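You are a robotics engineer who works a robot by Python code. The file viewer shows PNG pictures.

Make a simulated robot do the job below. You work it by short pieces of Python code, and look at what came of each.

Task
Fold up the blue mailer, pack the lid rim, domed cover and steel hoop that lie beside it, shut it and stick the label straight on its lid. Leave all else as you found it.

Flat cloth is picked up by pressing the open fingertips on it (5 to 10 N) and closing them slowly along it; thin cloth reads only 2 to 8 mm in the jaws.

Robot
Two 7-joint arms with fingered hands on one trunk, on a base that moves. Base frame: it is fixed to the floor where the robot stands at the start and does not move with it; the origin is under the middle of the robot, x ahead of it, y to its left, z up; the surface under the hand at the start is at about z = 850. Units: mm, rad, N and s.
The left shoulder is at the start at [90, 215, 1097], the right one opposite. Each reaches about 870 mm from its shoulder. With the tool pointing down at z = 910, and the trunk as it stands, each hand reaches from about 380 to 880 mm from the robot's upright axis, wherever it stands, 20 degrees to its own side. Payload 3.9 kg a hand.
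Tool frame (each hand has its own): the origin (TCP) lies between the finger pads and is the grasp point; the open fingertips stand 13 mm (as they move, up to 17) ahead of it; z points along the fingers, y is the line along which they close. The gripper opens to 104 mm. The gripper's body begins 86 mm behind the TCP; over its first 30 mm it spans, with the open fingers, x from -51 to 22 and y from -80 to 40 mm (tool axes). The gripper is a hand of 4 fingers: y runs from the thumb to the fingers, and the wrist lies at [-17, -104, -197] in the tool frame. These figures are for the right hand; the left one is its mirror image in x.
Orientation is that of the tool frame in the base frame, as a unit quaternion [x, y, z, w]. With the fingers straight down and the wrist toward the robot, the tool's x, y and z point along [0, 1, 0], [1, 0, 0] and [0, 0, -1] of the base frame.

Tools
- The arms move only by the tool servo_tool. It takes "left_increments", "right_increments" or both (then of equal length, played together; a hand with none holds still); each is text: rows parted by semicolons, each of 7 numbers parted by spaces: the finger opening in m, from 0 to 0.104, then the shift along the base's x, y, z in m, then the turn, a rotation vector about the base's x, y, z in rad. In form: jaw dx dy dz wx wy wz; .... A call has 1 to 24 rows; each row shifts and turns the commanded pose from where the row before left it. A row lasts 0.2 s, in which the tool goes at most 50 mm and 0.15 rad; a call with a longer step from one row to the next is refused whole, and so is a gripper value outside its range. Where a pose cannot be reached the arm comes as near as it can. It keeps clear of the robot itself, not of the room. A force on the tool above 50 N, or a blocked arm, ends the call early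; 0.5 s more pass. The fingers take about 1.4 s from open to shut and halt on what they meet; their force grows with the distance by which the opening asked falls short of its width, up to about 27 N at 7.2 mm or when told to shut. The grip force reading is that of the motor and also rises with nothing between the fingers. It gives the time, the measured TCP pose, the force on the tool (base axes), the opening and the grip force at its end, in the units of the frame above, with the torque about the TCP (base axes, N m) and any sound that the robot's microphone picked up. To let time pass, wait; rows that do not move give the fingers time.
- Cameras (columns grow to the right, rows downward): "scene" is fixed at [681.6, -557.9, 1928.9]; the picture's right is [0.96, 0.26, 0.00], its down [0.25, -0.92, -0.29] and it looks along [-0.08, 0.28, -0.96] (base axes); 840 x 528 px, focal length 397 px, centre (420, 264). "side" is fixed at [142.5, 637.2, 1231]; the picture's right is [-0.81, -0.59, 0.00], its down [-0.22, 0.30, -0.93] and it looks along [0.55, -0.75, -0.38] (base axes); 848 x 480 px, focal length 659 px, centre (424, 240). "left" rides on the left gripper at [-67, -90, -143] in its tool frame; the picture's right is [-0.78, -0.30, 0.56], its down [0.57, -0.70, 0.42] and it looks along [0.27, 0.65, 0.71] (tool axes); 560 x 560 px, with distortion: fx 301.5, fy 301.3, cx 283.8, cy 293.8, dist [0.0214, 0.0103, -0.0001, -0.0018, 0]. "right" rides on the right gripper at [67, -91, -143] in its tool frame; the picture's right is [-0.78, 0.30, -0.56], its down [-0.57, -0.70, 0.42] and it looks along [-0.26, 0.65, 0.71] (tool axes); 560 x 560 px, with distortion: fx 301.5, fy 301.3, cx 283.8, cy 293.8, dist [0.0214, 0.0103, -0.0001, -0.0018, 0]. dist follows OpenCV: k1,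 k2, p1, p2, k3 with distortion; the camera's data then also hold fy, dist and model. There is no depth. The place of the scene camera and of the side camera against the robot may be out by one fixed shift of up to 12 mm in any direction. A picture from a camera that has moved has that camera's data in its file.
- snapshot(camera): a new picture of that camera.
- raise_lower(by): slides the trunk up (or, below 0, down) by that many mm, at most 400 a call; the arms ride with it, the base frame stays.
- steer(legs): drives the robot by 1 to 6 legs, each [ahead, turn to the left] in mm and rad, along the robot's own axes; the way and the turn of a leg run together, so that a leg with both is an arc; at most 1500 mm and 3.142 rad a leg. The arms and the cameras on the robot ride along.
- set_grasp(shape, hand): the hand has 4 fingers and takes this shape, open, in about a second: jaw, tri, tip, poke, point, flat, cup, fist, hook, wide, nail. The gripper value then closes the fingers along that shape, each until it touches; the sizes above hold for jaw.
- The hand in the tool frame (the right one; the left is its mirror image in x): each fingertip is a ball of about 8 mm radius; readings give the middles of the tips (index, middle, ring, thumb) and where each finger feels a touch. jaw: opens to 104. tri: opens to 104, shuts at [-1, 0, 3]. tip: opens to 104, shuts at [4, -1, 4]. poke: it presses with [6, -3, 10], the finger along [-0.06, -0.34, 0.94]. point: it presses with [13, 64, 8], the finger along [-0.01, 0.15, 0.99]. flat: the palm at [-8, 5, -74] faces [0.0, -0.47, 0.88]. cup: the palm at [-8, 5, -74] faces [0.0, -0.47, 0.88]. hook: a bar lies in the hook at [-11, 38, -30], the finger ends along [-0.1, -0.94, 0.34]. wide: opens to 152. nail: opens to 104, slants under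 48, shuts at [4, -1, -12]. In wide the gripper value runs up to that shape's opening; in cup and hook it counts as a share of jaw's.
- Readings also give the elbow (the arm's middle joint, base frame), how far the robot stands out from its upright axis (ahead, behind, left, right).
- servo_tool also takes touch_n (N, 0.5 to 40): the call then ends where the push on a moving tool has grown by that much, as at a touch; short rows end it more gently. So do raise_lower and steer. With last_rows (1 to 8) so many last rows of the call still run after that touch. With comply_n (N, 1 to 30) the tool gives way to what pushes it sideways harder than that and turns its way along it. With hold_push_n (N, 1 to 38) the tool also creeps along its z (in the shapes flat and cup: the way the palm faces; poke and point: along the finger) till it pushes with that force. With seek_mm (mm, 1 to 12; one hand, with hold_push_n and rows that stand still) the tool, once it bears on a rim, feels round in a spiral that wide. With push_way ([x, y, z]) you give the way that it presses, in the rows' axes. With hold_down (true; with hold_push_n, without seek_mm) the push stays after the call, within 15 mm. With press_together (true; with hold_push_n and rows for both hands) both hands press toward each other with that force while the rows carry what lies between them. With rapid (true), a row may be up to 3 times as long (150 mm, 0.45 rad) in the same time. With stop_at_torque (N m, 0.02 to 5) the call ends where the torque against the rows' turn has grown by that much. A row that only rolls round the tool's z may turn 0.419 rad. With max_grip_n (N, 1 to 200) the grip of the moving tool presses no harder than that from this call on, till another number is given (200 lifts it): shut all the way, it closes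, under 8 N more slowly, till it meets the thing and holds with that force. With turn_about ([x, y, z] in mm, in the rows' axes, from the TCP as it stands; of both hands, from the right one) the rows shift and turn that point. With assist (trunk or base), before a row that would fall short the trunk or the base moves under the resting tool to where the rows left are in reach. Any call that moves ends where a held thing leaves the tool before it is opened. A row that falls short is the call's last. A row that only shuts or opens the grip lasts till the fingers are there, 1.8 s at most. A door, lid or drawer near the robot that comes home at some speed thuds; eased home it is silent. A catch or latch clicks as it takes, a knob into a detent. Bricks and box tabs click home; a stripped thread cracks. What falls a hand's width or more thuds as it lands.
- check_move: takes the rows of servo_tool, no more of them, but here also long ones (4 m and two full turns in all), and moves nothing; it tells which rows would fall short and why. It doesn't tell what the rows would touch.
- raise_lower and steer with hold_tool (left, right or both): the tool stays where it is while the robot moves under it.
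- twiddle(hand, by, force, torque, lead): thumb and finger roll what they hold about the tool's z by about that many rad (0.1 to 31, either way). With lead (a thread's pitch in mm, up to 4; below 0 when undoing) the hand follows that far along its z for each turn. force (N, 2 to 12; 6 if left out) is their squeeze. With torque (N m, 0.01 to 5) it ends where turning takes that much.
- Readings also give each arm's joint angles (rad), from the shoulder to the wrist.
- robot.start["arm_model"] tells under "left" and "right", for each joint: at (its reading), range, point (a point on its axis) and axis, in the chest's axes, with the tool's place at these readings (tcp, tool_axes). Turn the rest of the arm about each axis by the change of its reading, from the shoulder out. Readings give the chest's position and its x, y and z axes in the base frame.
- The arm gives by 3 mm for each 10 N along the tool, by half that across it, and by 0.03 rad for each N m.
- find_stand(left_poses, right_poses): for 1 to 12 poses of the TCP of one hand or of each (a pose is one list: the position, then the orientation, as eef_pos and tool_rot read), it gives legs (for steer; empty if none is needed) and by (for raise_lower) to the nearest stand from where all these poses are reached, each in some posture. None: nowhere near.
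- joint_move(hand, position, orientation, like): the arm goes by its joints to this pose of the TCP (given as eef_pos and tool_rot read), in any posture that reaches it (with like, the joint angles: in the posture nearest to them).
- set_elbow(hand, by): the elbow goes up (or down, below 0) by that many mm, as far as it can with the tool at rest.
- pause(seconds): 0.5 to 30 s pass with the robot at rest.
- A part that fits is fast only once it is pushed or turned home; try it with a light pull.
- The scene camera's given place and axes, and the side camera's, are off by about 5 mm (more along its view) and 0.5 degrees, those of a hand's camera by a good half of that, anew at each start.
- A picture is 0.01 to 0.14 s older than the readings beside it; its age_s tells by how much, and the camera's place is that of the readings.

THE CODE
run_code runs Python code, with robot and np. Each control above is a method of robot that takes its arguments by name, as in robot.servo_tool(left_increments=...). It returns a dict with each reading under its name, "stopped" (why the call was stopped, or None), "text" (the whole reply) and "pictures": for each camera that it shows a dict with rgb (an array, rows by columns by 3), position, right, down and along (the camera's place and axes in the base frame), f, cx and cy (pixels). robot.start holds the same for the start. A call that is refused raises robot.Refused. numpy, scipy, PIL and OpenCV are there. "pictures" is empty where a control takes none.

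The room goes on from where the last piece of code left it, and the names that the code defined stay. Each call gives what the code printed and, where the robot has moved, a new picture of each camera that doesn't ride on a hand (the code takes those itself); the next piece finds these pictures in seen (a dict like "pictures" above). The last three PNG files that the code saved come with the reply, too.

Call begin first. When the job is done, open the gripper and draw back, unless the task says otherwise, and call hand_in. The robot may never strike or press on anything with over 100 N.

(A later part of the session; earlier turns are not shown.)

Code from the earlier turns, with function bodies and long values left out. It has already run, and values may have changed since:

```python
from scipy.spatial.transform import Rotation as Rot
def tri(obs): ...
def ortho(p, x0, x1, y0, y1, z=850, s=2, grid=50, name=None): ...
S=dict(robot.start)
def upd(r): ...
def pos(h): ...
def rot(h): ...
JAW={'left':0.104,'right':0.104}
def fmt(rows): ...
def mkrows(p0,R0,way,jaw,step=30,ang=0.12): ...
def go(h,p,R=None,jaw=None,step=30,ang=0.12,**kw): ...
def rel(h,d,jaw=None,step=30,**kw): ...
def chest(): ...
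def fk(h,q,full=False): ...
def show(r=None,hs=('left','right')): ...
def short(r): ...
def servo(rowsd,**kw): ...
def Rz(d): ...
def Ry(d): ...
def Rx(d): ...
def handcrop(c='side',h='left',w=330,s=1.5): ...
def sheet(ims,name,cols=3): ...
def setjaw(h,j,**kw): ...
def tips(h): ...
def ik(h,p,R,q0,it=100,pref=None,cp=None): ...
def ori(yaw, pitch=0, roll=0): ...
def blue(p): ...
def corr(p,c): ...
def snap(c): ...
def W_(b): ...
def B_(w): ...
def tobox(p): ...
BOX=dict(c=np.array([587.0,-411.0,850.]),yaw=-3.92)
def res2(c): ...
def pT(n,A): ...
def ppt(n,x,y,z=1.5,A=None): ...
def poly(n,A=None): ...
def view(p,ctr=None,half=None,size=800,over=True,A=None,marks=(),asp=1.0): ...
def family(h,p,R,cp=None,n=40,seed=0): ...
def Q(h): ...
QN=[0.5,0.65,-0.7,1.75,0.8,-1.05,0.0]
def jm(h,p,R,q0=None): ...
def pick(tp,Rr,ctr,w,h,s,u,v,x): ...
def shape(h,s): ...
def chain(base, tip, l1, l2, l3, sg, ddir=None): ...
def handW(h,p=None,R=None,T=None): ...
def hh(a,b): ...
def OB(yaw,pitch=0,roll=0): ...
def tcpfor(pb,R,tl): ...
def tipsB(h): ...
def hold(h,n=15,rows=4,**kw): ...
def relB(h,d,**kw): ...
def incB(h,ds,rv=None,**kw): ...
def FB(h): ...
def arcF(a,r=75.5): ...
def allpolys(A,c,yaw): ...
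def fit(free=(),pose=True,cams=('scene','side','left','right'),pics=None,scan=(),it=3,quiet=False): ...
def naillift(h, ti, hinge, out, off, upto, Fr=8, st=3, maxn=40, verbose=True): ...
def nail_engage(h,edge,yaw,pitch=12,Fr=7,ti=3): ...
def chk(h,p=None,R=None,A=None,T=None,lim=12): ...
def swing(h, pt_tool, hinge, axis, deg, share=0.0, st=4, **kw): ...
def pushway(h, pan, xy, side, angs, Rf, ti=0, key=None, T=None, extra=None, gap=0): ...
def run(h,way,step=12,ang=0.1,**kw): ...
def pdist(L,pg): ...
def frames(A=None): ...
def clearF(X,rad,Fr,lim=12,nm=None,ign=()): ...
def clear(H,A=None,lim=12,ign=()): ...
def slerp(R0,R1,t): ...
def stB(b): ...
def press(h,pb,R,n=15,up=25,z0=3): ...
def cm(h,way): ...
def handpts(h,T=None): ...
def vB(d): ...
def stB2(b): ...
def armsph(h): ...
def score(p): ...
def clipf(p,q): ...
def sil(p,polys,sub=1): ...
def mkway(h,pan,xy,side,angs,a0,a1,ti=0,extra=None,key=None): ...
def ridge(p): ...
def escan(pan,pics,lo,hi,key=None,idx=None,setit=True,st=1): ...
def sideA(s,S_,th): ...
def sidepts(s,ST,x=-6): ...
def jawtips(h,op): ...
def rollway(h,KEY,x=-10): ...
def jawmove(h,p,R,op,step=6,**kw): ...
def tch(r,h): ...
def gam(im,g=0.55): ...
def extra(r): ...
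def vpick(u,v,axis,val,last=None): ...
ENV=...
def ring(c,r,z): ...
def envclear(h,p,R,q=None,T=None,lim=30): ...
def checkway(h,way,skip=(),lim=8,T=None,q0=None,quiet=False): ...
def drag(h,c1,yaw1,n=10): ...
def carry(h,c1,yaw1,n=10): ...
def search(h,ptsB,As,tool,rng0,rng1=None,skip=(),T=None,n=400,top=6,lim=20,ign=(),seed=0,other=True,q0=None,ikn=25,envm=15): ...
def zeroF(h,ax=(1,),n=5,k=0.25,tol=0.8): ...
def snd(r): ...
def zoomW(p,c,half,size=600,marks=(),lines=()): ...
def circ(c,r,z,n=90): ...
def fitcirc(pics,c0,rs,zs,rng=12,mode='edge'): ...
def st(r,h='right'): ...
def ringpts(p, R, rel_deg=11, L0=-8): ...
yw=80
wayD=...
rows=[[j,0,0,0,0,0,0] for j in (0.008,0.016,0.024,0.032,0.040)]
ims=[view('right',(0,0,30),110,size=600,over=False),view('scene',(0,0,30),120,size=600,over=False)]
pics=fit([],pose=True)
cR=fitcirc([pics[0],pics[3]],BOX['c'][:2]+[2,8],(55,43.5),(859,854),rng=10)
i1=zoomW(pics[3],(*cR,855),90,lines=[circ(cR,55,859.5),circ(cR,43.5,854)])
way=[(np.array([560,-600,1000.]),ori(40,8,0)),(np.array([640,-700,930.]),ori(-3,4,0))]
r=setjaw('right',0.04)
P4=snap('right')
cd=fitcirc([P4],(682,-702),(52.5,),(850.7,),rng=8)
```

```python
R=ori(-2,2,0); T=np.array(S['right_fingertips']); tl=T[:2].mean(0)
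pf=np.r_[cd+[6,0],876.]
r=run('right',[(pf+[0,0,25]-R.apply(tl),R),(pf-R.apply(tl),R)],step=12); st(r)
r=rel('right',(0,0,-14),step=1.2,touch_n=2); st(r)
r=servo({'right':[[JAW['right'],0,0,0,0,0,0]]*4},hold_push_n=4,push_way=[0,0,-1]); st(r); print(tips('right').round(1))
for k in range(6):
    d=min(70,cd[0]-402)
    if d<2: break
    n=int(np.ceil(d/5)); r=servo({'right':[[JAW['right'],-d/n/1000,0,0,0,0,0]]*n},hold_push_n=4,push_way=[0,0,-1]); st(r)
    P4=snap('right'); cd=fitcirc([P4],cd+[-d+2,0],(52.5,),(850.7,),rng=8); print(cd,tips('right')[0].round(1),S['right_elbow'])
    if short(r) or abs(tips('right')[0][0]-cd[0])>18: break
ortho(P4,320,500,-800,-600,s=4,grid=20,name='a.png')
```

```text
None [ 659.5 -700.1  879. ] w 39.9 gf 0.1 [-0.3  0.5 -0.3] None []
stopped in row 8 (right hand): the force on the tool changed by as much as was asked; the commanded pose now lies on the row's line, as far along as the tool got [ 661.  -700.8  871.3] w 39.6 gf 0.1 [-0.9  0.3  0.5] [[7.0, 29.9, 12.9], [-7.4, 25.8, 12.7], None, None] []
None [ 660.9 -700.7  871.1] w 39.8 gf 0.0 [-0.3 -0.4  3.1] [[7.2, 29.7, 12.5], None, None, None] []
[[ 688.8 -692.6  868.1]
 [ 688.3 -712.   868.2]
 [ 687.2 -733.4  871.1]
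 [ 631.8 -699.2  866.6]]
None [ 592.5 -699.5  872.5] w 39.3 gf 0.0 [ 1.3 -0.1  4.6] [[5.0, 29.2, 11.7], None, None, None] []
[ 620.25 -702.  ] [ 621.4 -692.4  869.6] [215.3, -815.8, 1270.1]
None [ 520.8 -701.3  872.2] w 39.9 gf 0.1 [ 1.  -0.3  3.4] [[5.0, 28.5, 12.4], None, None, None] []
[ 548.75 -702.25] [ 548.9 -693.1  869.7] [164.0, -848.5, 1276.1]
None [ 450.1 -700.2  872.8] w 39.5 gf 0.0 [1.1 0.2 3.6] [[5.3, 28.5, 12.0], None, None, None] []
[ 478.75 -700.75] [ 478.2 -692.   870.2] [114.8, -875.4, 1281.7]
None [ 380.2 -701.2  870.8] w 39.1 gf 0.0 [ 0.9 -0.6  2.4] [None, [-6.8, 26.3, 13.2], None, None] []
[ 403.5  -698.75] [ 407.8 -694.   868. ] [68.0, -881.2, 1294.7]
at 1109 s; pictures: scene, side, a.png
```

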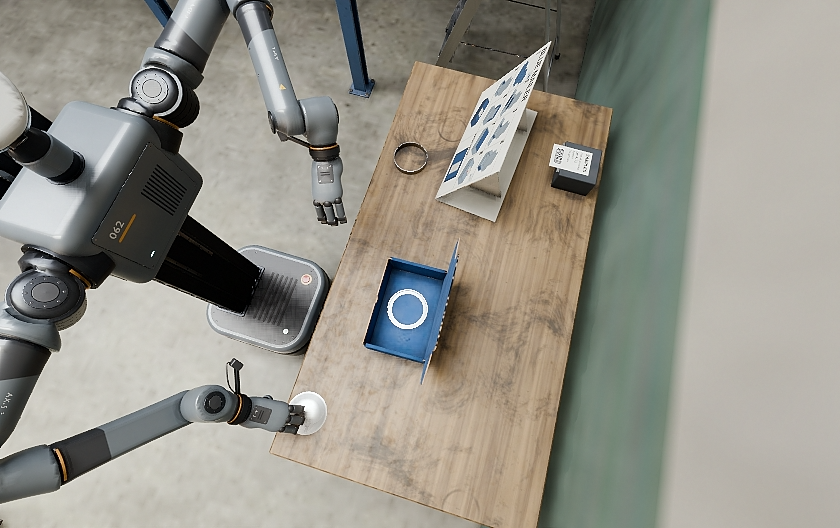

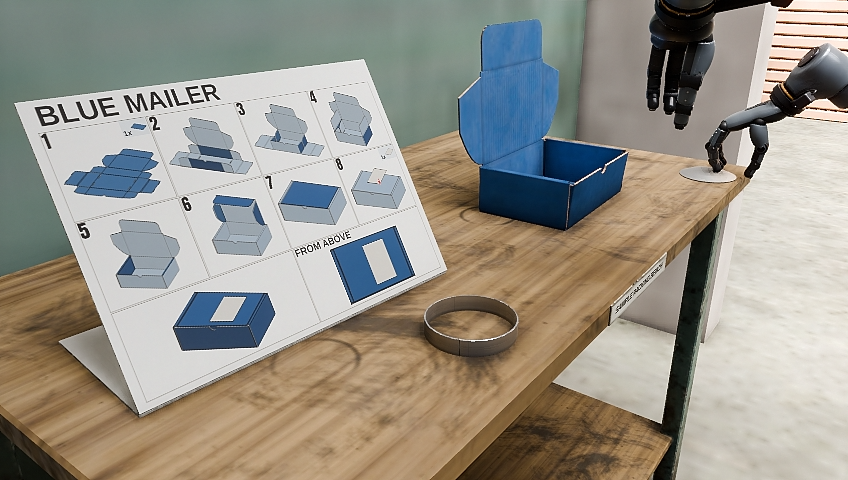

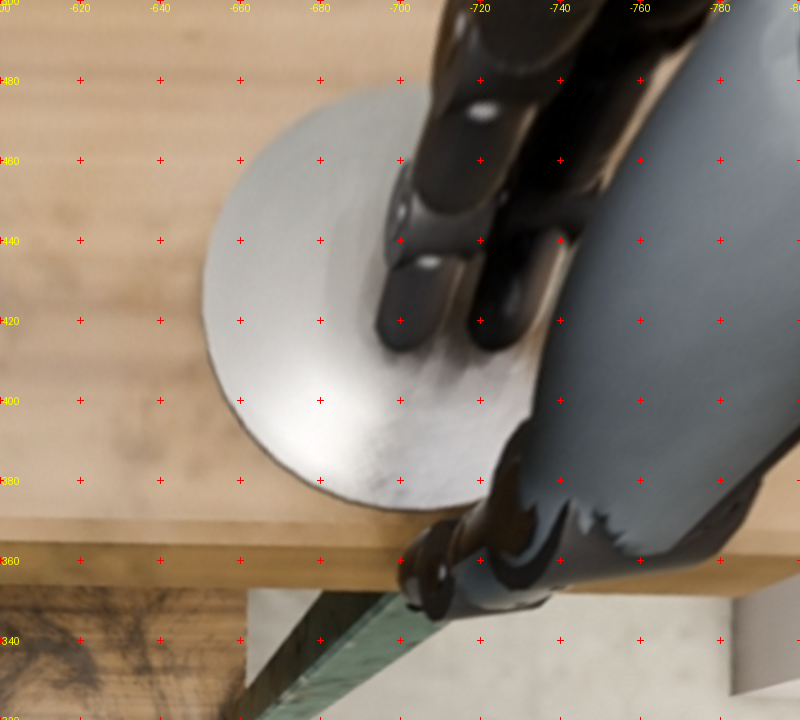

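```python
cd=fitcirc([P4],(425,-703),(52.5,),(850.7,),rng=4); print(cd)
r=rel('right',(0,0,10),step=3)
pf=np.r_[cd+[20,0],876.]
r=run('right',[(pf-R.apply(tl),R)],step=10)
r=rel('right',(0,0,-14),step=1.2,touch_n=2); st(r)
r=servo({'right':[[JAW['right'],0,0,0,0,0,0]]*4},hold_push_n=3,push_way=[0,0,-1]); st(r)
for k in range(3):
    d=min(22,cd[0]-389)
    if d<1.5: break
    n=int(np.ceil(d/3)); r=servo({'right':[[JAW['right'],-d/n/1000,0,0,0,0,0]]*n},hold_push_n=3,push_way=[0,0,-1]); st(r)
    P4=snap('right'); PS=snap('scene'); cd=fitcirc([P4],cd+[-d/2,0],(52.5,),(850.7,),rng=int(d/2+4)); print(cd,tips('right')[0].round(1))
ortho(P4,320,500,-800,-600,s=4,grid=20,name='a.png')
```

```text
[ 425.   -703.25]
stopped in row 8 (right hand): the force on the tool changed by as much as was asked; the commanded pose now lies on the row's line, as far along as the tool got [ 418.8 -703.1  871.4] w 39.9 gf 0.1 [-0.1  0.7  0. ] [None, None, None, [-7.3, -31.2, 12.2]] []
None [ 417.6 -702.   870.3] w 41.3 gf 0.2 [-0.5  0.2  2.3] [None, None, None, [-5.9, -30.6, 11.1]] []
None [ 398.1 -702.8  870.9] w 40.3 gf 0.0 [1.6 0.1 4.7] [[10.3, 30.4, 13.5], [-7.4, 25.4, 11.9], None, None] []
[ 417.75 -702.5 ] [ 428.  -695.2  867.9]
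None [ 374.5 -703.2  871.5] w 39.5 gf 0.0 [ 0.9 -0.4  2.3] [[8.6, 28.6, 13.0], None, None, None] []
[ 398.25 -699.75] [ 402.  -694.6  868.4]
None [ 365.9 -702.8  873.3] w 39.5 gf 0.0 [1.9 0.5 3.8] [[6.7, 31.6, 13.7], None, None, None] []
[ 393.375 -701.75 ] [ 395.5 -694.6  870.2]
at 1120 s; pictures: scene, side, a.png
```

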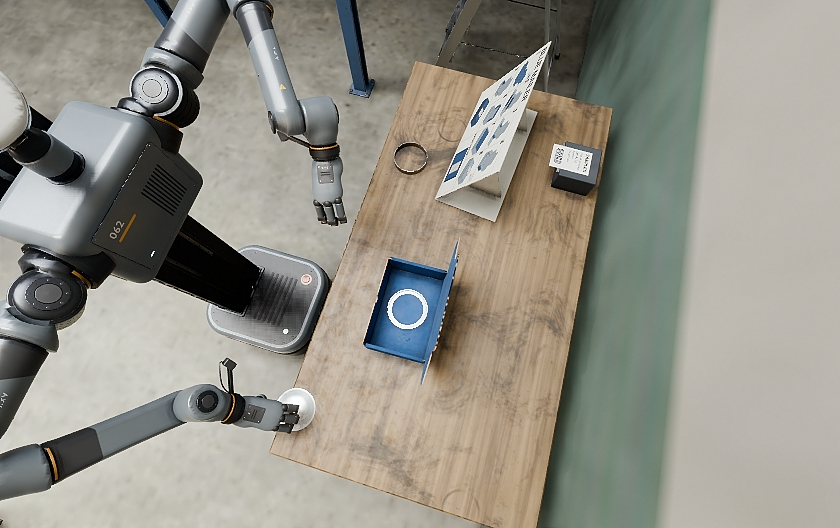

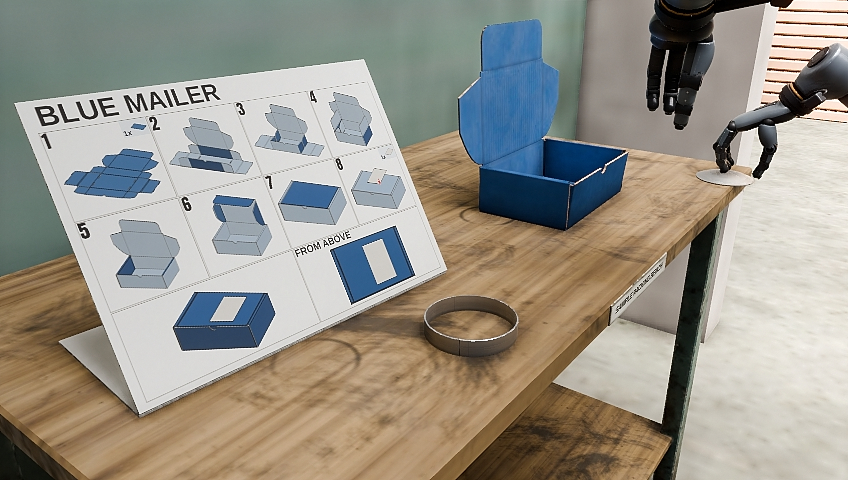

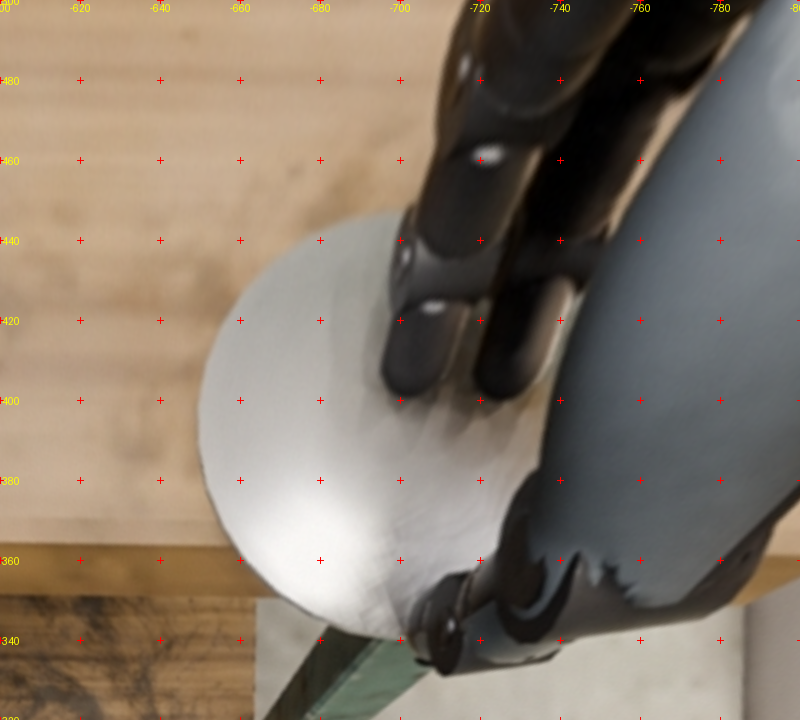

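```python
r=servo({'right':[[JAW['right'],-0.002,0,0,0,0,0]]*4},hold_push_n=3,push_way=[0,0,-1]); st(r)
r=rel('right',(0,0,8),step=2); r=rel('right',(0,0,25),step=8)
P4=snap('right'); cd=fitcirc([P4],(387,-702),(52.5,),(850.7,),rng=5); print(cd)
i1=ortho(P4,320,470,-780,-630,s=4,grid=20)
ENV['dome']=np.vstack([circ(cd,52,851,30),circ(cd,25,858,12)])
way=[(np.array([310,-702,905.]),ori(0,25,0)),(np.array([285,-702,885.]),ori(0,60,0)),(np.array([290,-702,856.]),ori(0,90,0))]
cm('right',way)
r=run('right',way,step=15,ang=0.1); st(r); print(S['right_elbow'],Q('right'))
shape('right','tri'); r=setjaw('right',0.024); print(S['right_fingertips'])
sheet([i1,zoomW(snap('side'),(*cd,855),120),zoomW(snap('right'),(*cd,855),90)],'a.png',2)
```

```text
None [ 357.2 -703.3  873.2] w 39.3 gf 0.1 [1.1 0.5 4.5] [[4.4, 28.9, 12.6], None, None, None] []
[ 388.25 -703.5 ]
every row is in reach
right fingertips at the last pose, as now bent (base frame): [[294.0, -693.0, 883.0], [294.0, -713.0, 883.0], [291.0, -734.0, 883.0], [293.0, -702.0, 826.0]]
None [ 290.6 -702.   855.2] w 39.2 gf 0.0 [0.1 1.  0.3] None []
[40.6, -827.3, 1069.9] [ 0.143  1.009 -1.51   1.241 -1.695 -2.016  2.885]
[[8.7, 19.9, 4.3], [-11.0, 20.4, 3.4], [-29.9, -6.5, -54.3], [0.7, -20.9, 4.1]]
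at 1131 s; pictures: scene, side, a.png
```

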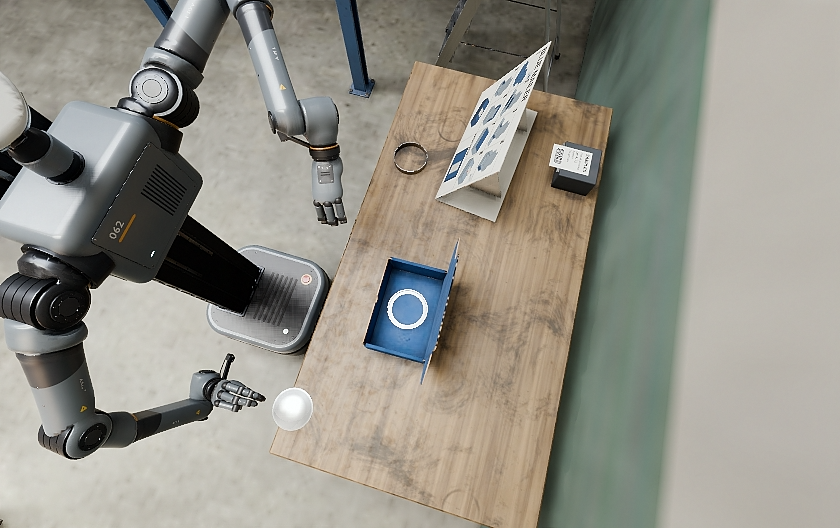

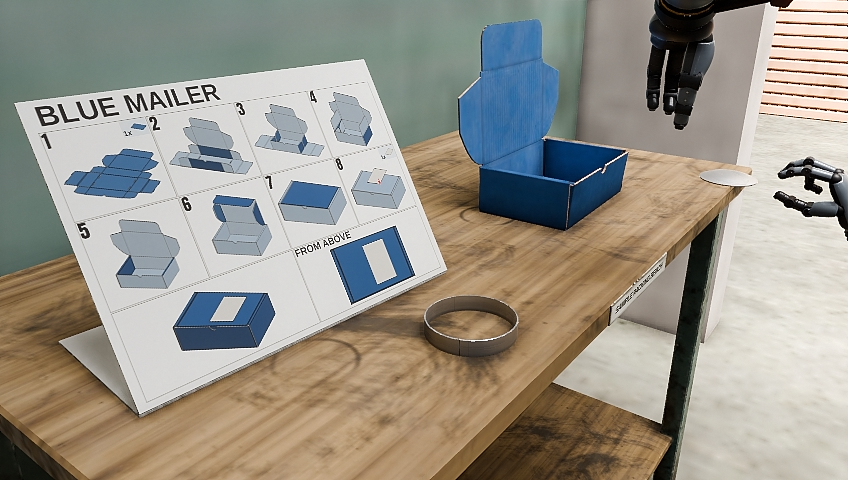

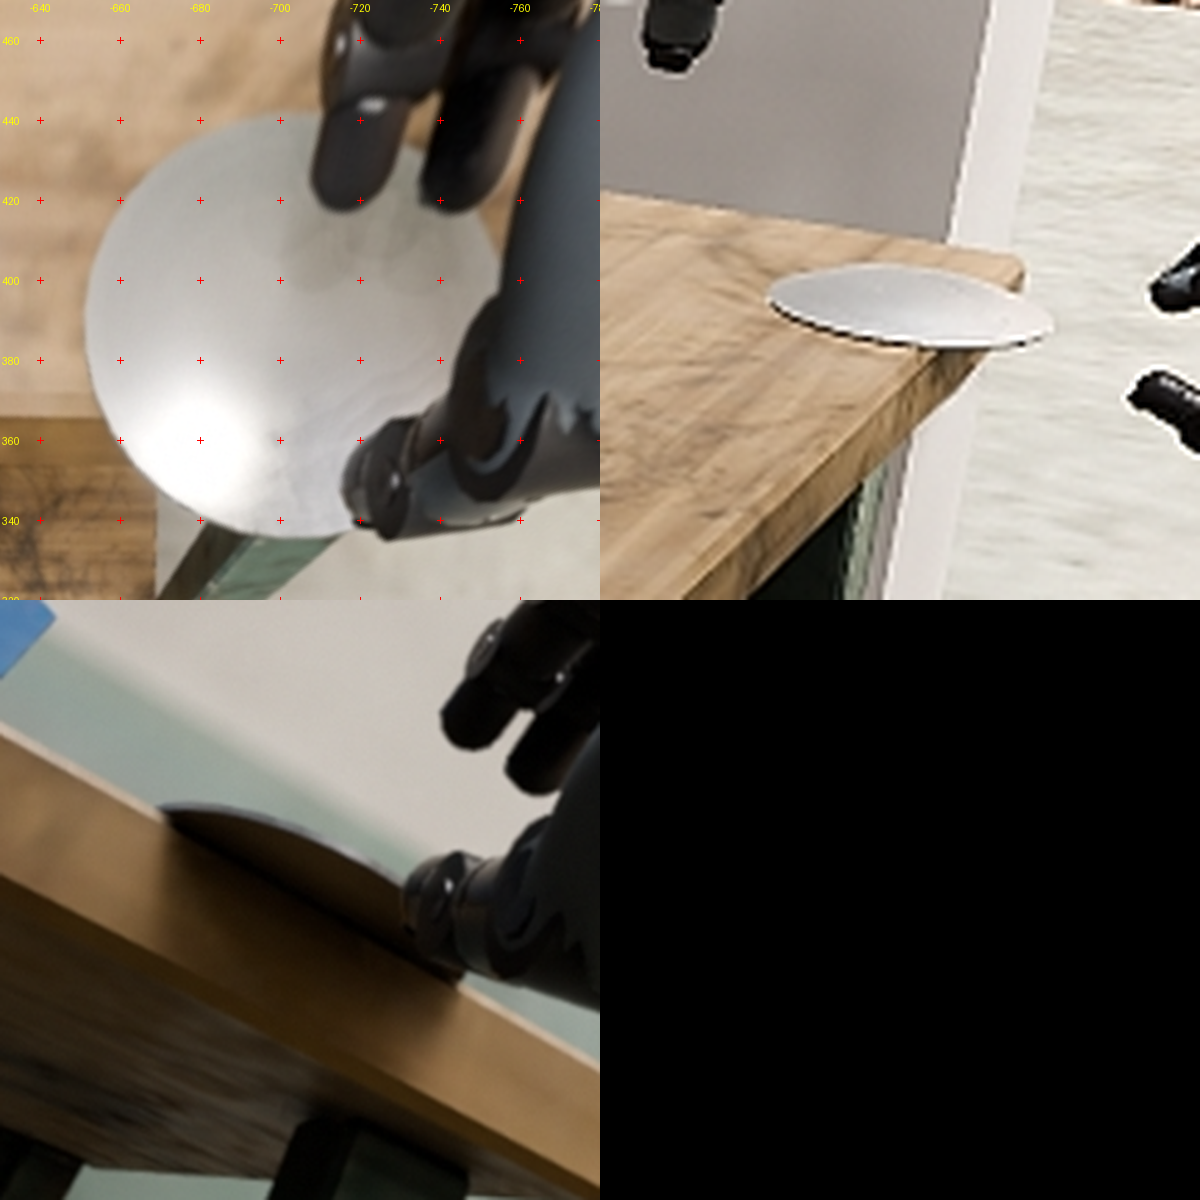

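```python
r=upd(robot.set_elbow(hand='right',by=-80)); show(r,('right',)); print(Q('right'),S['right_elbow'])
R=ori(0,90,0)
r=run('right',[(np.array([325,-703,856.5]),R)],step=8); r=run('right',[(np.array([347.5,-703,856.5]),R)],step=3,touch_n=2); st(r); print(tips('right')[[0,1,3]].round(1),Q('right'))
sheet([zoomW(snap('side'),(350,-703,855),70),zoomW(snap('right'),(350,-703,855),50)],'a.png',2)
```

```text
> right hand out of reach, approached as far as the arm can: row 1
  > stops so far: 1
r p [290.2, -701.9, 855.1] F [-0.2, -0.2, -1.0] T [-0.02, 0.0, 0.01] w 22.9 gf 0.0
[-0.192  0.925 -0.942  1.26  -2.047 -1.773  2.957] [-32.3, -816.9, 1054.2]
None [ 345.2 -702.7  857.5] w 22.9 gf 0.1 [-0.1  0.1  0.2] None []
[[ 349.5 -694.   877.4]
 [ 348.6 -713.7  877.9]
 [ 349.3 -702.   836.6]] [-0.087  0.892 -0.929  1.201 -2.021 -1.688  2.979]
at 1136 s; pictures: scene, side, a.png
```

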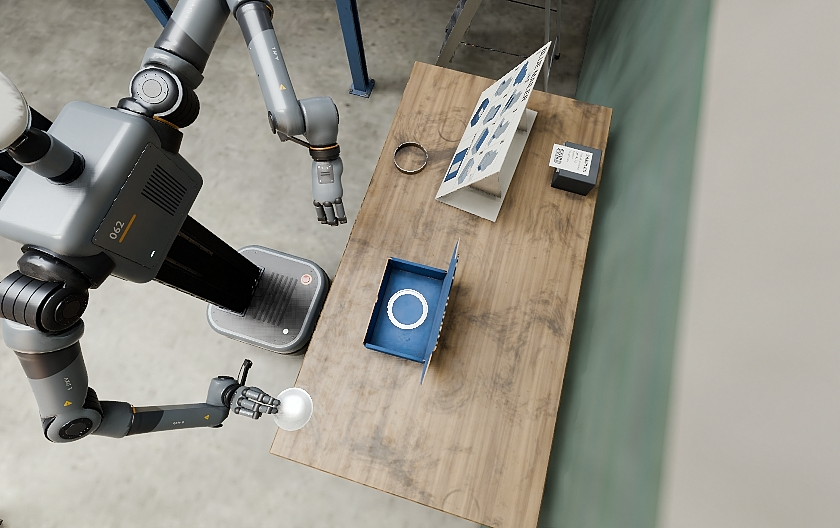

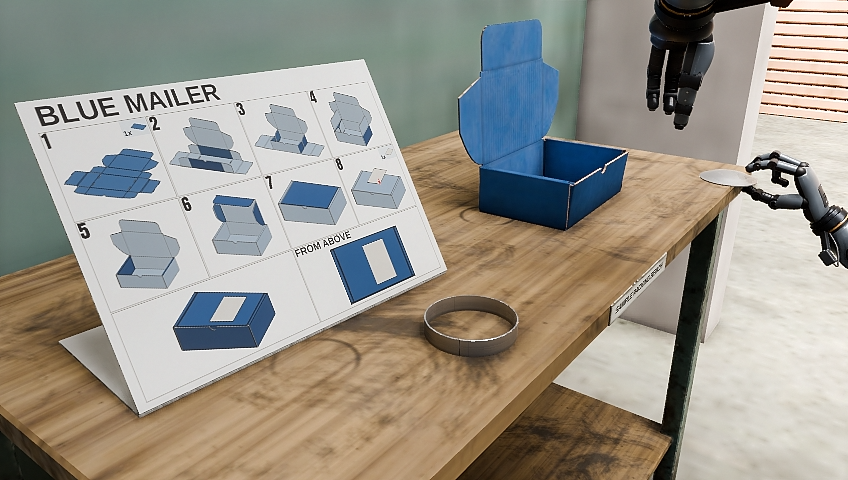

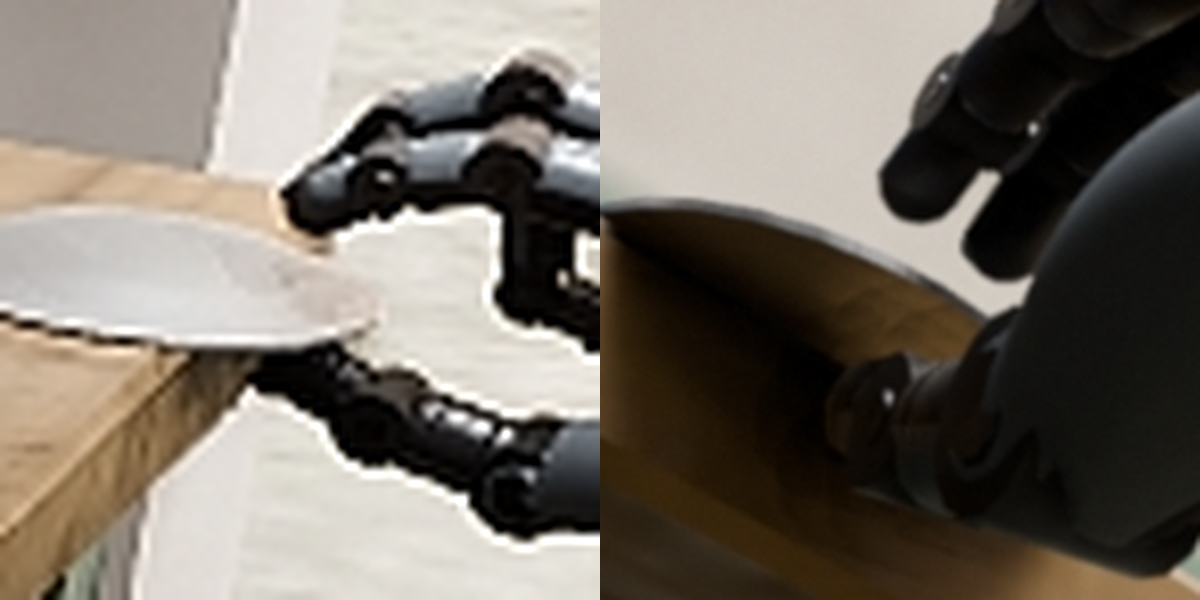

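```python
wayU=[(np.array([352,-703,885.]),ori(0,88,0)),(np.array([385,-703,930.]),ori(0,75,0)),(np.array([430,-700,985.]),ori(5,55,0)),(np.array([480,-670,1030.]),ori(30,45,0)),(np.array([540,-600,1055.]),OB(55,42,0)),(W_((-12,-60,200)),OB(80,42,0)),(W_((-6,0,170)),OB(82,42,0)),(W_((-6,0,100)),OB(82,42,0))]
cm('right',wayU); checkway('right',wayU,lim=20)
rows=mkrows(pos('right'),rot('right'),wayU,JAW['right'],step=60,ang=0.3); print(len(rows)); print(robot.check_move(right_increments=fmt(rows[:24]))['text'])
```

```text
right hand would fall short: row 4, 5, 6, 7, 8 (row 4: joint 7 at its end (1 is at the shoulder); short by 36.0 mm and 0.244 rad; another posture of the arm reaches the last pose; with assist the robot looks for a place from which the rows are in reach)
right fingertips at the last pose, as now bent (base frame): [[592.0, -366.0, 960.0], [612.0, -369.0, 960.0], [623.0, -430.0, 985.0], [597.0, -399.0, 933.0]]
hands (195, 'f2', 'f0', 6) near {'table': (-129.8, 'wrist', 0), 'dome': (1, 't3', 0)} ik margin 0.00 err 430.9
15
right hand would fall short: row 6, 7, 8, 9, 10, 11, 12, 13, 14, 15 (row 6: joint 7 at its end (1 is at the shoulder); short by 37.0 mm and 0.244 rad; another posture of the arm reaches the last pose; with assist the robot looks for a place from which the rows are in reach)
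right fingertips at the last pose, as now bent (base frame): [[592.0, -366.0, 960.0], [612.0, -369.0, 960.0], [623.0, -429.0, 985.0], [597.0, -398.0, 933.0]]
at 1136 s; pictures: scene, side
```

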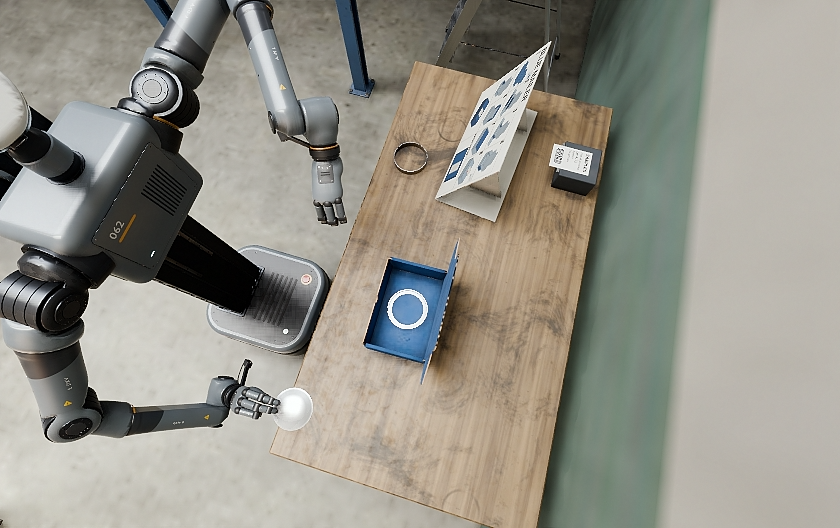

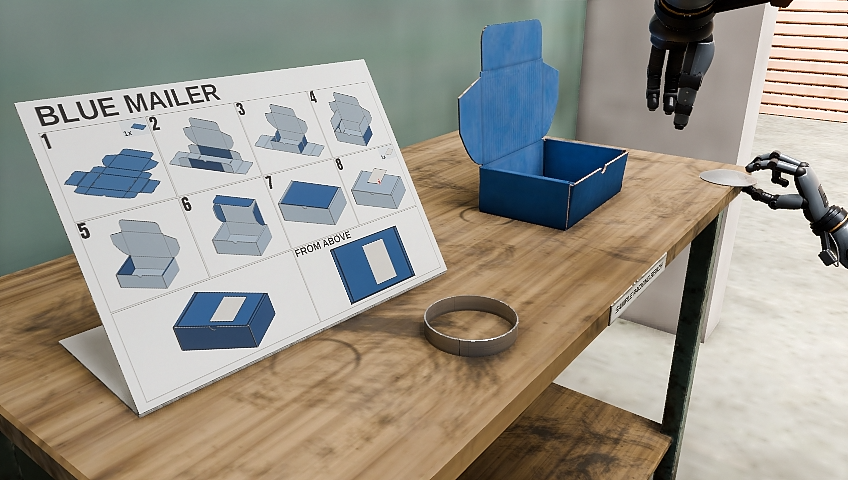

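```python
pp=np.array([347,-703,856.]); R=ori(0,90,0)
q,e,m,el=ik('right',pp,R,QN); print(q.round(2),e,m,el)
q_=q
for w in wayU:
    q_,e,m,el=ik('right',w[0],w[1],q_); print(q_.round(2),round(e,1),round(m,2),el.round())
print()
q_=q
for w in [(np.array([290,-702,856.]),ori(0,90,0)),(np.array([285,-702,900.]),ori(0,85,0)),(np.array([300,-702,1000.]),ori(0,70,0)),(np.array([350,-702,1100.]),ori(0,60,0))]:
    q_,e,m,el=ik('right',w[0],w[1],q_); print(q_.round(2),round(e,1),round(m,2),el.round())
```

```text
[-0.44  0.38 -0.34  1.43  0.4   1.32 -0.13] 3.5037490652630465e-07 0.6918566301749409 [-103.60085224 -690.50326852  989.88790815]
[-0.5   0.49 -0.38  1.62  0.51  1.21 -0.22] 0.0 0.66 [-120. -717. 1008.]
[-0.61  0.55 -0.27  2.    0.69  0.74 -0.36] 0.0 0.51 [-148. -731. 1032.]
[-0.55  0.39 -0.04  2.22  0.15 -0.03  0.2 ] 0.0 0.29 [-135. -697. 1007.]
[-0.3   1.23 -0.17  2.07  0.25  0.13  0.79] 0.0 0.44 [ -32. -870. 1144.]
[ 0.6   1.4  -0.98  1.68  0.1   0.59  1.15] 0.0 0.84 [ 110. -871. 1211.]
[ 1.02  0.83 -1.19  1.05 -0.21  1.01  1.35] 0.0 1.0 [ 249. -757. 1169.]
[ 1.03  0.63 -1.17  0.9  -0.29  1.    1.33] 0.0 0.87 [ 267. -709. 1146.]
[ 0.98  0.49 -1.2   0.68 -0.25  1.08  1.19] 0.0 0.64 [ 265. -675. 1117.]

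[-0.57  0.43 -0.38  1.5   0.42  1.4  -0.16] 0.0 0.59 [-140. -699. 1011.]
[-0.67  0.73 -0.5   1.84  0.69  1.3  -0.37] 0.0 0.48 [-160. -765. 1065.]
[-0.98  0.15 -0.06  2.27 -0.1   0.57  0.28] 0.0 0.17 [-234. -606. 1066.]
[-0.79  0.19  0.22  2.43 -1.22  0.22  1.62] 0.0 0.09 [-195. -635. 1030.]
at 1136 s; pictures: none, as the robot has not moved
```

```python
w0=[(np.array([295,-703,857.]),ori(0,90,0)),(np.array([295,-703,905.]),ori(0,82,0)),(np.array([350,-703,965.]),ori(0,65,0)),(np.array([420,-705,1020.]),ori(0,52,0))]
cm('right',w0)
r=run('right',w0,step=15,ang=0.1); st(r); print(Q('right'),S['right_elbow'])
if not short(r):
    q,e,m,el=ik('right',np.array([400,-705,1010.]),ori(0,62,0),[-0.55,0.45,-0.2,2.1,0.3,0.3,0.0]); print(q.round(2),e,m,el)
```

```text
every row is in reach
right fingertips at the last pose, as now bent (base frame): [[437.0, -697.0, 1033.0], [437.0, -717.0, 1033.0], [374.0, -736.0, 1047.0], [410.0, -706.0, 1001.0]]
None [ 421.8 -704.7 1020.2] w 22.9 gf 0.1 [-0.4 -0.6  1.3] None []
[-0.264  1.799 -0.614  2.196 -1.14  -0.983  2.63 ] [7.9, -886.1, 1290.2]
[-0.64  0.16  0.    2.19 -0.44  0.18  0.64] 4.238114722935839e-06 0.3199074311873078 [-155.18137613 -629.53628492 1000.60979134]
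at 1140 s; pictures: scene, side
```

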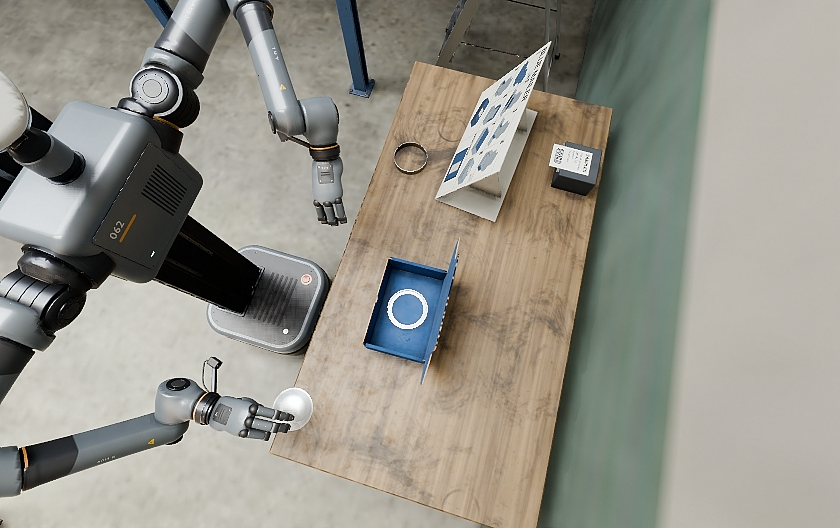

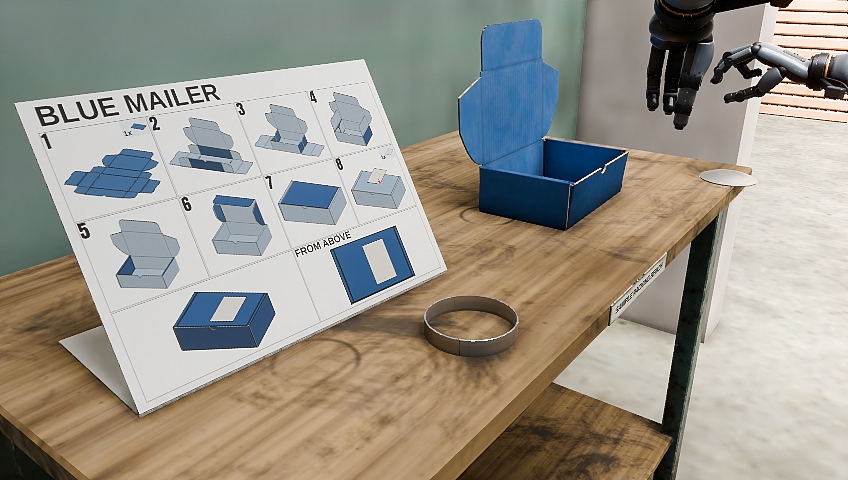

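```python
def jswing(h,q1,n=12):
    c,A_=chest(); q0=Q(h); out=[]
    for t in np.linspace(0,1,n):
        P_,Rm=fk(h,q0+(q1-q0)*t,True)[:2]; p_=c+A_@P_; X,rad,nm=handW(h,p_,Rot.from_matrix(A_@Rm))
        out.append(np.r_[p_,(X[:,2]-rad).min(),(X[:,0]+rad).max(),(X[:,1]+rad).max()])
    return np.round(out)
pt_=np.array([390,-720,1030.]); Rt=ori(0,72,0)
q,e,m,el=ik('right',pt_,Rt,[-0.6,0.45,-0.2,2.1,0.3,0.5,0.0]); print(q.round(2),e,m,el); sw=jswing('right',q); print(sw)
if sw[:,3].min()>865 or True:
    pass
```

```text
[-0.64  0.13  0.04  2.17 -0.23  0.38  0.44] 1.4044138928700371e-06 0.3415841008872089 [-156.11652788 -622.72946425 1000.43426919]
[[ 419. -705. 1021.  994.  443. -611.]
 [ 421. -693.  994.  968.  446. -596.]
 [ 421. -677.  973.  947.  447. -583.]
 [ 420. -661.  959.  934.  447. -575.]
 [ 420. -645.  952.  928.  447. -570.]
 [ 420. -632.  953.  929.  448. -570.]
 [ 421. -625.  960.  935.  449. -575.]
 [ 422. -625.  972.  946.  449. -582.]
 [ 421. -635.  987.  960.  448. -592.]
 [ 417. -655. 1004.  959.  442. -603.]
 [ 408. -683. 1018.  944.  429. -614.]
 [ 390. -720. 1030.  927.  408. -626.]]
at 1140 s; pictures: none, as the robot has not moved
```

```python
r=rel('right',(0,0,20))
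r=upd(robot.joint_move(hand='right',position=[390,-720,1030.],orientation=[float(v) for v in Rt.as_quat()],like=[-0.6,0.35,-0.1,2.15,0.0,0.45,0.2])); show(r,('right',)); print(Q('right'),S['right_elbow'])
w0=[(np.array([335,-710,965.]),ori(0,80,0)),(np.array([295,-703,905.]),ori(0,88,0)),(np.array([295,-703,857.]),ori(0,90,0))]
cm('right',w0)
r=run('right',w0,step=15,ang=0.1); st(r); print(Q('right'),S['right_elbow'])
rows=mkrows(pos('right'),rot('right'),[(pp,R)]+wayU,JAW['right'],step=60,ang=0.3); print(robot.check_move(right_increments=fmt(rows[:24]))['text'])
```

```text
Traceback (most recent call last):
  File "code159", line 2, in <module>
    r=upd(robot.joint_move(hand='right',position=[390,-720,1030.],orientation=[float(v) for v in Rt.as_quat()],like=[-0.6,0.35,-0.1,2.15,0.0,0.45,0.2])); show(r,('right',)); print(Q('right'),S['right_elbow'])
          ~~~~~~~~~~~~~~~~^^^^^^^^^^^^^^^^^^^^^^^^^^^^^^^^^^^^^^^^^^^^^^^^^^^^^^^^^^^^^^^^^^^^^^^^^^^^^^^^^^^^^^^^^^^^^^^^^^^^^^^^^^^^^^^^^^^^^^^^^^^^^
Refused: it found no way there; nothing moved
at 1141 s; pictures: scene, side
```

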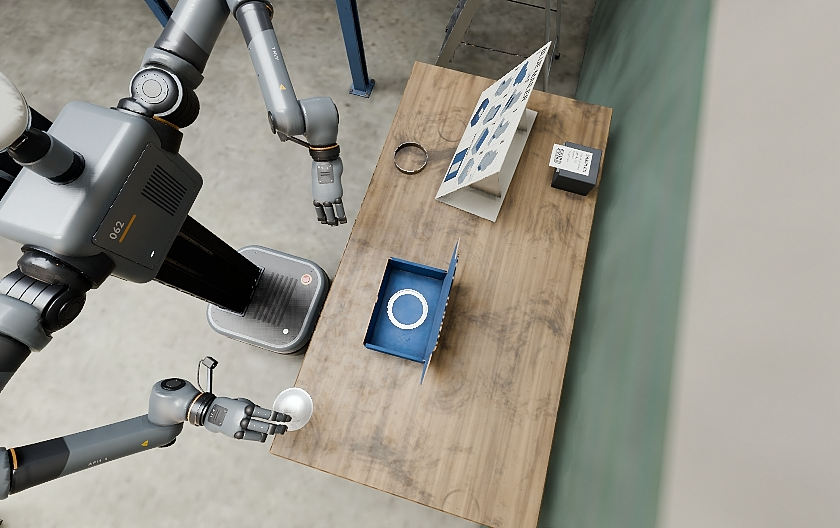

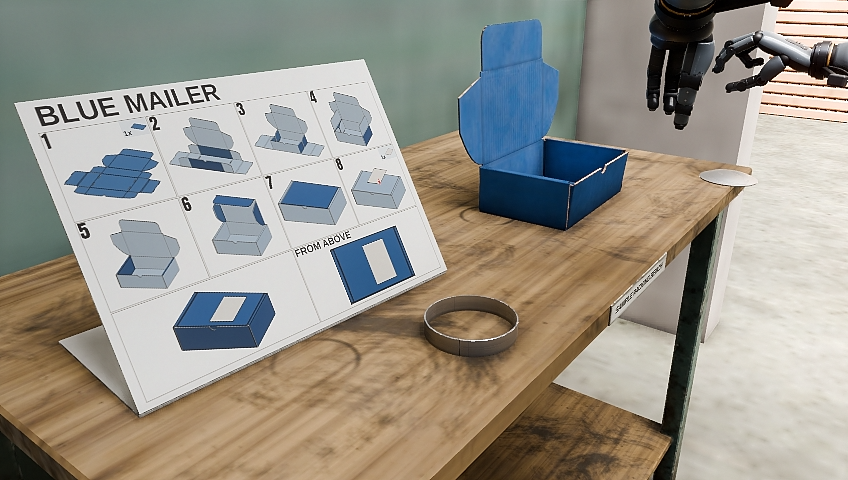

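```python
r=run('right',[(np.array([470,-705,1030.]),ori(0,15,0))],step=15,ang=0.1); print(Q('right'),S['right_elbow'])
r=upd(robot.set_elbow(hand='right',by=-300)); print(Q('right'),S['right_elbow'])
w0=[(np.array([430,-700,985.]),ori(0,45,0)),(np.array([370,-705,960.]),ori(0,68,0)),(np.array([310,-703,915.]),ori(0,85,0)),(np.array([295,-703,857.]),ori(0,90,0))]
q_=Q('right')
for w in w0:
    q_,e,m,el=ik('right',w[0],w[1],q_); print('  ',q_.round(2),round(e,1),round(m,2),el.round())
rows=mkrows(pos('right'),rot('right'),w0+[(pp,R)]+wayU,JAW['right'],step=80,ang=0.4); print(len(rows)); print(robot.check_move(right_increments=fmt(rows[:24]))['text'])
```

```text
[-0.494  2.238 -0.072  2.178 -0.045 -0.372  2.21 ] [64.5, -836.3, 1399.6]
[-0.979  2.007  0.492  2.201  0.258 -0.494  1.716] [41.3, -865.5, 1346.5]
   [-1.15  2.37  0.13  2.1  -0.85 -1.22  2.9 ] 3.8 0.0 [ 123. -828. 1362.]
   [-1.15  2.57  0.13  2.03 -0.84 -2.01  3.  ] 316.5 0.0 [ 165. -793. 1370.]
   [-1.15  2.57  0.38  1.96 -1.21 -2.01  2.54] 516.2 0.0 [ 169. -788. 1372.]
   [-1.15  2.57  0.48  1.9  -1.35 -2.01  2.23] 679.8 0.0 [ 171. -786. 1374.]
19
right hand would fall short: row 3, 4, 5, 6, 7, 8, 9, 10, 11, 12, 13, 14, 15, 16, 17, 18, 19 (row 3: joint 1, 2, 7 at its end (1 is at the shoulder); short by 24.0 mm and 0.157 rad; another posture of the arm reaches the last pose; with assist the robot looks for a place from which the rows are in reach)
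right fingertips at the last pose, as now bent (base frame): [[590.0, -365.0, 959.0], [610.0, -368.0, 959.0], [622.0, -428.0, 984.0], [595.0, -397.0, 933.0]]
at 1144 s; pictures: scene, side
```

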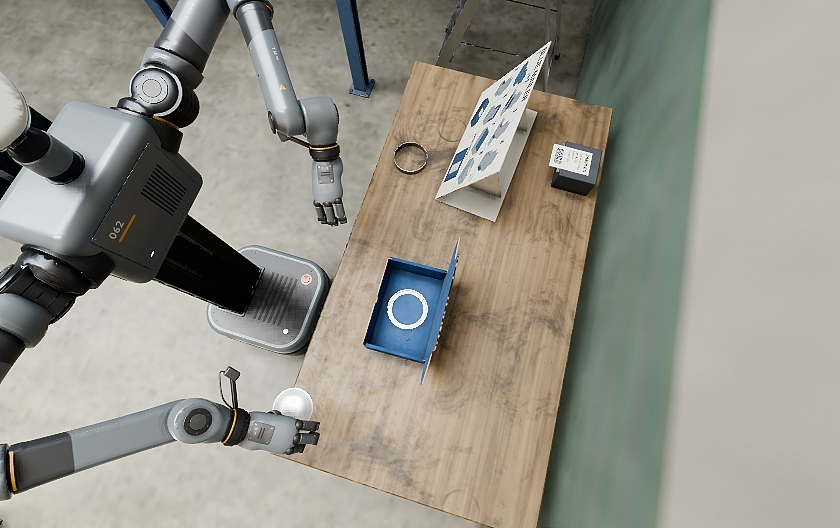

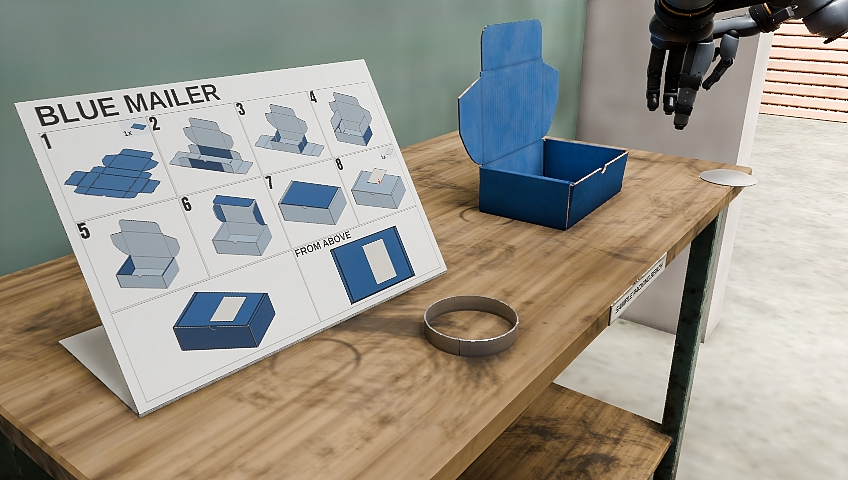

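```python
def findjm(h,cands,likes):
    out=[]; p0=pos(h)
    for p1,R1 in cands:
        for lk in likes:
            q,e,m,el=ik(h,p1,R1,lk)
            if e>1 or m<0.15: continue
            sw=jswing(h,q); d=p1-p0; t=np.clip((sw[:,:3]-p0)@d/max(d@d,1e-6),0,1); dev=np.linalg.norm(sw[:,:3]-p0-np.outer(t,d),axis=1).max()
            out.append((round(min(p0[2],p1[2])-sw[:,2].min()),round(dev),sw[:,3].min(),sw[:,4].max(),sw[:,5].max(),p1,R1,q,el))
    return out
cands=[(np.array([x,-705,z],float),ori(0,pi,0)) for x in (420,470) for z in (960,1000) for pi in (15,35,50)]
res=findjm('right',cands,[QN,[-0.4,0.4,-0.2,2.1,0.2,-0.5,0]])
for o in res: print(o[:5],o[5],o[6].as_euler('xyz',degrees=True).round(),o[7].round(2),o[8].round())
```

```text
(0, 88, np.float64(942.0), np.float64(508.0), np.float64(-611.0)) [ 420. -705.  960.] [165.   0.  90.] [-0.37  1.04 -0.11  2.35  0.29 -0.86  0.8 ] [ -58. -844. 1102.]
(0, 130, np.float64(942.0), np.float64(508.0), np.float64(-611.0)) [ 420. -705.  960.] [165.   0.  90.] [-0.31  0.61 -0.02  2.35  0.31 -1.06  0.38] [ -61. -762. 1014.]
(0, 91, np.float64(936.0), np.float64(508.0), np.float64(-611.0)) [ 420. -705.  960.] [145.   0.  90.] [-0.54  0.79 -0.12  2.24 -0.34 -0.42  1.03] [-117. -792. 1063.]
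(1, 98, np.float64(936.0), np.float64(508.0), np.float64(-611.0)) [ 420. -705.  960.] [145.   0.  90.] [-0.53  0.66 -0.1   2.27 -0.17 -0.45  0.76] [-122. -764. 1040.]
(3, 119, np.float64(930.0), np.float64(508.0), np.float64(-611.0)) [ 420. -705.  960.] [130.   0.  90.] [-0.57  0.32 -0.04  2.12 -0.52 -0.02  0.82] [-140. -676. 1003.]
(5, 117, np.float64(928.0), np.float64(508.0), np.float64(-611.0)) [ 420. -705.  960.] [130.   0.  90.] [-0.57  0.31 -0.05  2.15 -0.35 -0.05  0.64] [-140. -674. 1002.]
(1, 66, np.float64(975.0), np.float64(508.0), np.float64(-611.0)) [ 420. -705. 1000.] [145.   0.  90.] [-0.56  0.96 -0.07  2.33 -0.29 -0.49  1.15] [-109. -825. 1099.]
(3, 75, np.float64(974.0), np.float64(508.0), np.float64(-611.0)) [ 420. -705. 1000.] [145.   0.  90.] [-0.54  0.8  -0.05  2.36 -0.14 -0.52  0.87] [-115. -796. 1066.]
(5, 94, np.float64(969.0), np.float64(508.0), np.float64(-611.0)) [ 420. -705. 1000.] [130.   0.  90.] [-0.58  0.46 -0.03  2.2  -0.63 -0.12  1.04] [-141. -713. 1018.]
(7, 94, np.float64(967.0), np.float64(508.0), np.float64(-611.0)) [ 420. -705. 1000.] [130.   0.  90.] [-0.58  0.44 -0.03  2.22 -0.51 -0.13  0.9 ] [-141. -707. 1016.]
(0, 114, np.float64(942.0), np.float64(508.0), np.float64(-611.0)) [ 470. -705.  960.] [165.   0.  90.] [-0.15  1.   -0.2   2.21  0.35 -0.9   0.75] [  -8. -840. 1084.]
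(0, 149, np.float64(942.0), np.float64(508.0), np.float64(-611.0)) [ 470. -705.  960.] [165.   0.  90.] [-0.14  0.66 -0.08  2.21  0.33 -1.06  0.42] [ -10. -773. 1014.]
(0, 117, np.float64(936.0), np.float64(508.0), np.float64(-611.0)) [ 470. -705.  960.] [145.   0.  90.] [-0.34  0.72 -0.16  2.14 -0.16 -0.49  0.83] [ -68. -783. 1032.]
(0, 129, np.float64(936.0), np.float64(508.0), np.float64(-611.0)) [ 470. -705.  960.] [145.   0.  90.] [-0.34  0.55 -0.1   2.17 -0.01 -0.54  0.54] [ -71. -745. 1005.]
(3, 140, np.float64(931.0), np.float64(508.0), np.float64(-611.0)) [ 470. -705.  960.] [130.   0.  90.] [-0.4   0.34 -0.06  2.03 -0.36 -0.11  0.67] [ -91. -688.  985.]
(4, 139, np.float64(929.0), np.float64(508.0), np.float64(-611.0)) [ 470. -705.  960.] [130.   0.  90.] [-0.4   0.31 -0.06  2.07 -0.18 -0.14  0.46] [ -91. -680.  982.]
(0, 99, np.float64(982.0), np.float64(508.0), np.float64(-611.0)) [ 470. -705. 1000.] [165.   0.  90.] [-0.13  1.08 -0.14  2.27  0.45 -0.97  0.77] [-1.000e+00 -8.530e+02  1.105e+03]
(0, 133, np.float64(982.0), np.float64(508.0), np.float64(-611.0)) [ 470. -705. 1000.] [165.   0.  90.] [-0.1   0.77 -0.05  2.27  0.41 -1.13  0.5 ] [   2. -799. 1036.]
(0, 95, np.float64(976.0), np.float64(508.0), np.float64(-611.0)) [ 470. -705. 1000.] [145.   0.  90.] [-0.34  0.86 -0.13  2.23 -0.11 -0.57  0.91] [ -61. -812. 1059.]
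(3, 111, np.float64(974.0), np.float64(508.0), np.float64(-611.0)) [ 470. -705. 1000.] [145.   0.  90.] [-0.32  0.64 -0.07  2.26  0.04 -0.63  0.58] [ -63. -767. 1018.]
(5, 117, np.float64(969.0), np.float64(508.0), np.float64(-611.0)) [ 470. -705. 1000.] [130.   0.  90.] [-0.4   0.46 -0.07  2.12 -0.42 -0.21  0.84] [ -90. -721.  998.]
(7, 119, np.float64(967.0), np.float64(508.0), np.float64(-611.0)) [ 470. -705. 1000.] [130.   0.  90.] [-0.4   0.42 -0.06  2.14 -0.27 -0.23  0.65] [ -89. -709.  993.]
at 1144 s; pictures: none, as the robot has not moved
```

```python
r=upd(robot.joint_move(hand='right',position=[420,-705,980.],orientation=[float(v) for v in ori(0,50,0).as_quat()],like=[-0.57,0.35,-0.05,2.17,-0.3,-0.08,0.6])); show(r,('right',)); print(Q('right'),S['right_elbow'])
w0=[(np.array([370,-705,955.]),ori(0,68,0)),(np.array([305,-703,912.]),ori(0,85,0)),(np.array([295,-703,857.]),ori(0,90,0))]
rows=mkrows(pos('right'),rot('right'),w0+[(pp,R)]+wayU,JAW['right'],step=80,ang=0.4); print(len(rows)); t=robot.check_move(right_increments=fmt(rows[:24]))['text']; print(t)
if 'every row' in t:
    r=run('right',w0,step=15,ang=0.1); st(r); print(Q('right'),S['right_elbow'])
    rows=mkrows(pos('right'),rot('right'),[(pp,R)]+wayU,JAW['right'],step=60,ang=0.3); print(robot.check_move(right_increments=fmt(rows[:24]))['text'])
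```

```text
> stops so far: 1
r p [419.9, -705.3, 980.2] F [-0.6, -0.1, -0.5] T [-0.01, -0.01, 0.01] w 22.6 gf 0.0
[-0.578  0.36  -0.049  2.197 -0.384 -0.099  0.709] [-141.8, -687.9, 1007.0]
16
every row is in reach
right fingertips at the last pose, as now bent (base frame): [[591.0, -365.0, 960.0], [611.0, -368.0, 960.0], [623.0, -429.0, 985.0], [596.0, -397.0, 933.0]]
None [ 296.  -703.3  856.7] w 22.6 gf 0.1 [-0.2 -1.4  0. ] None []
[-0.578  0.206 -0.164  1.443  0.14   1.354  0.037] [-139.0, -639.5, 996.3]
every row is in reach
right fingertips at the last pose, as now bent (base frame): [[590.0, -365.0, 960.0], [610.0, -367.0, 960.0], [622.0, -428.0, 985.0], [595.0, -397.0, 933.0]]
at 1151 s; pictures: scene, side
```

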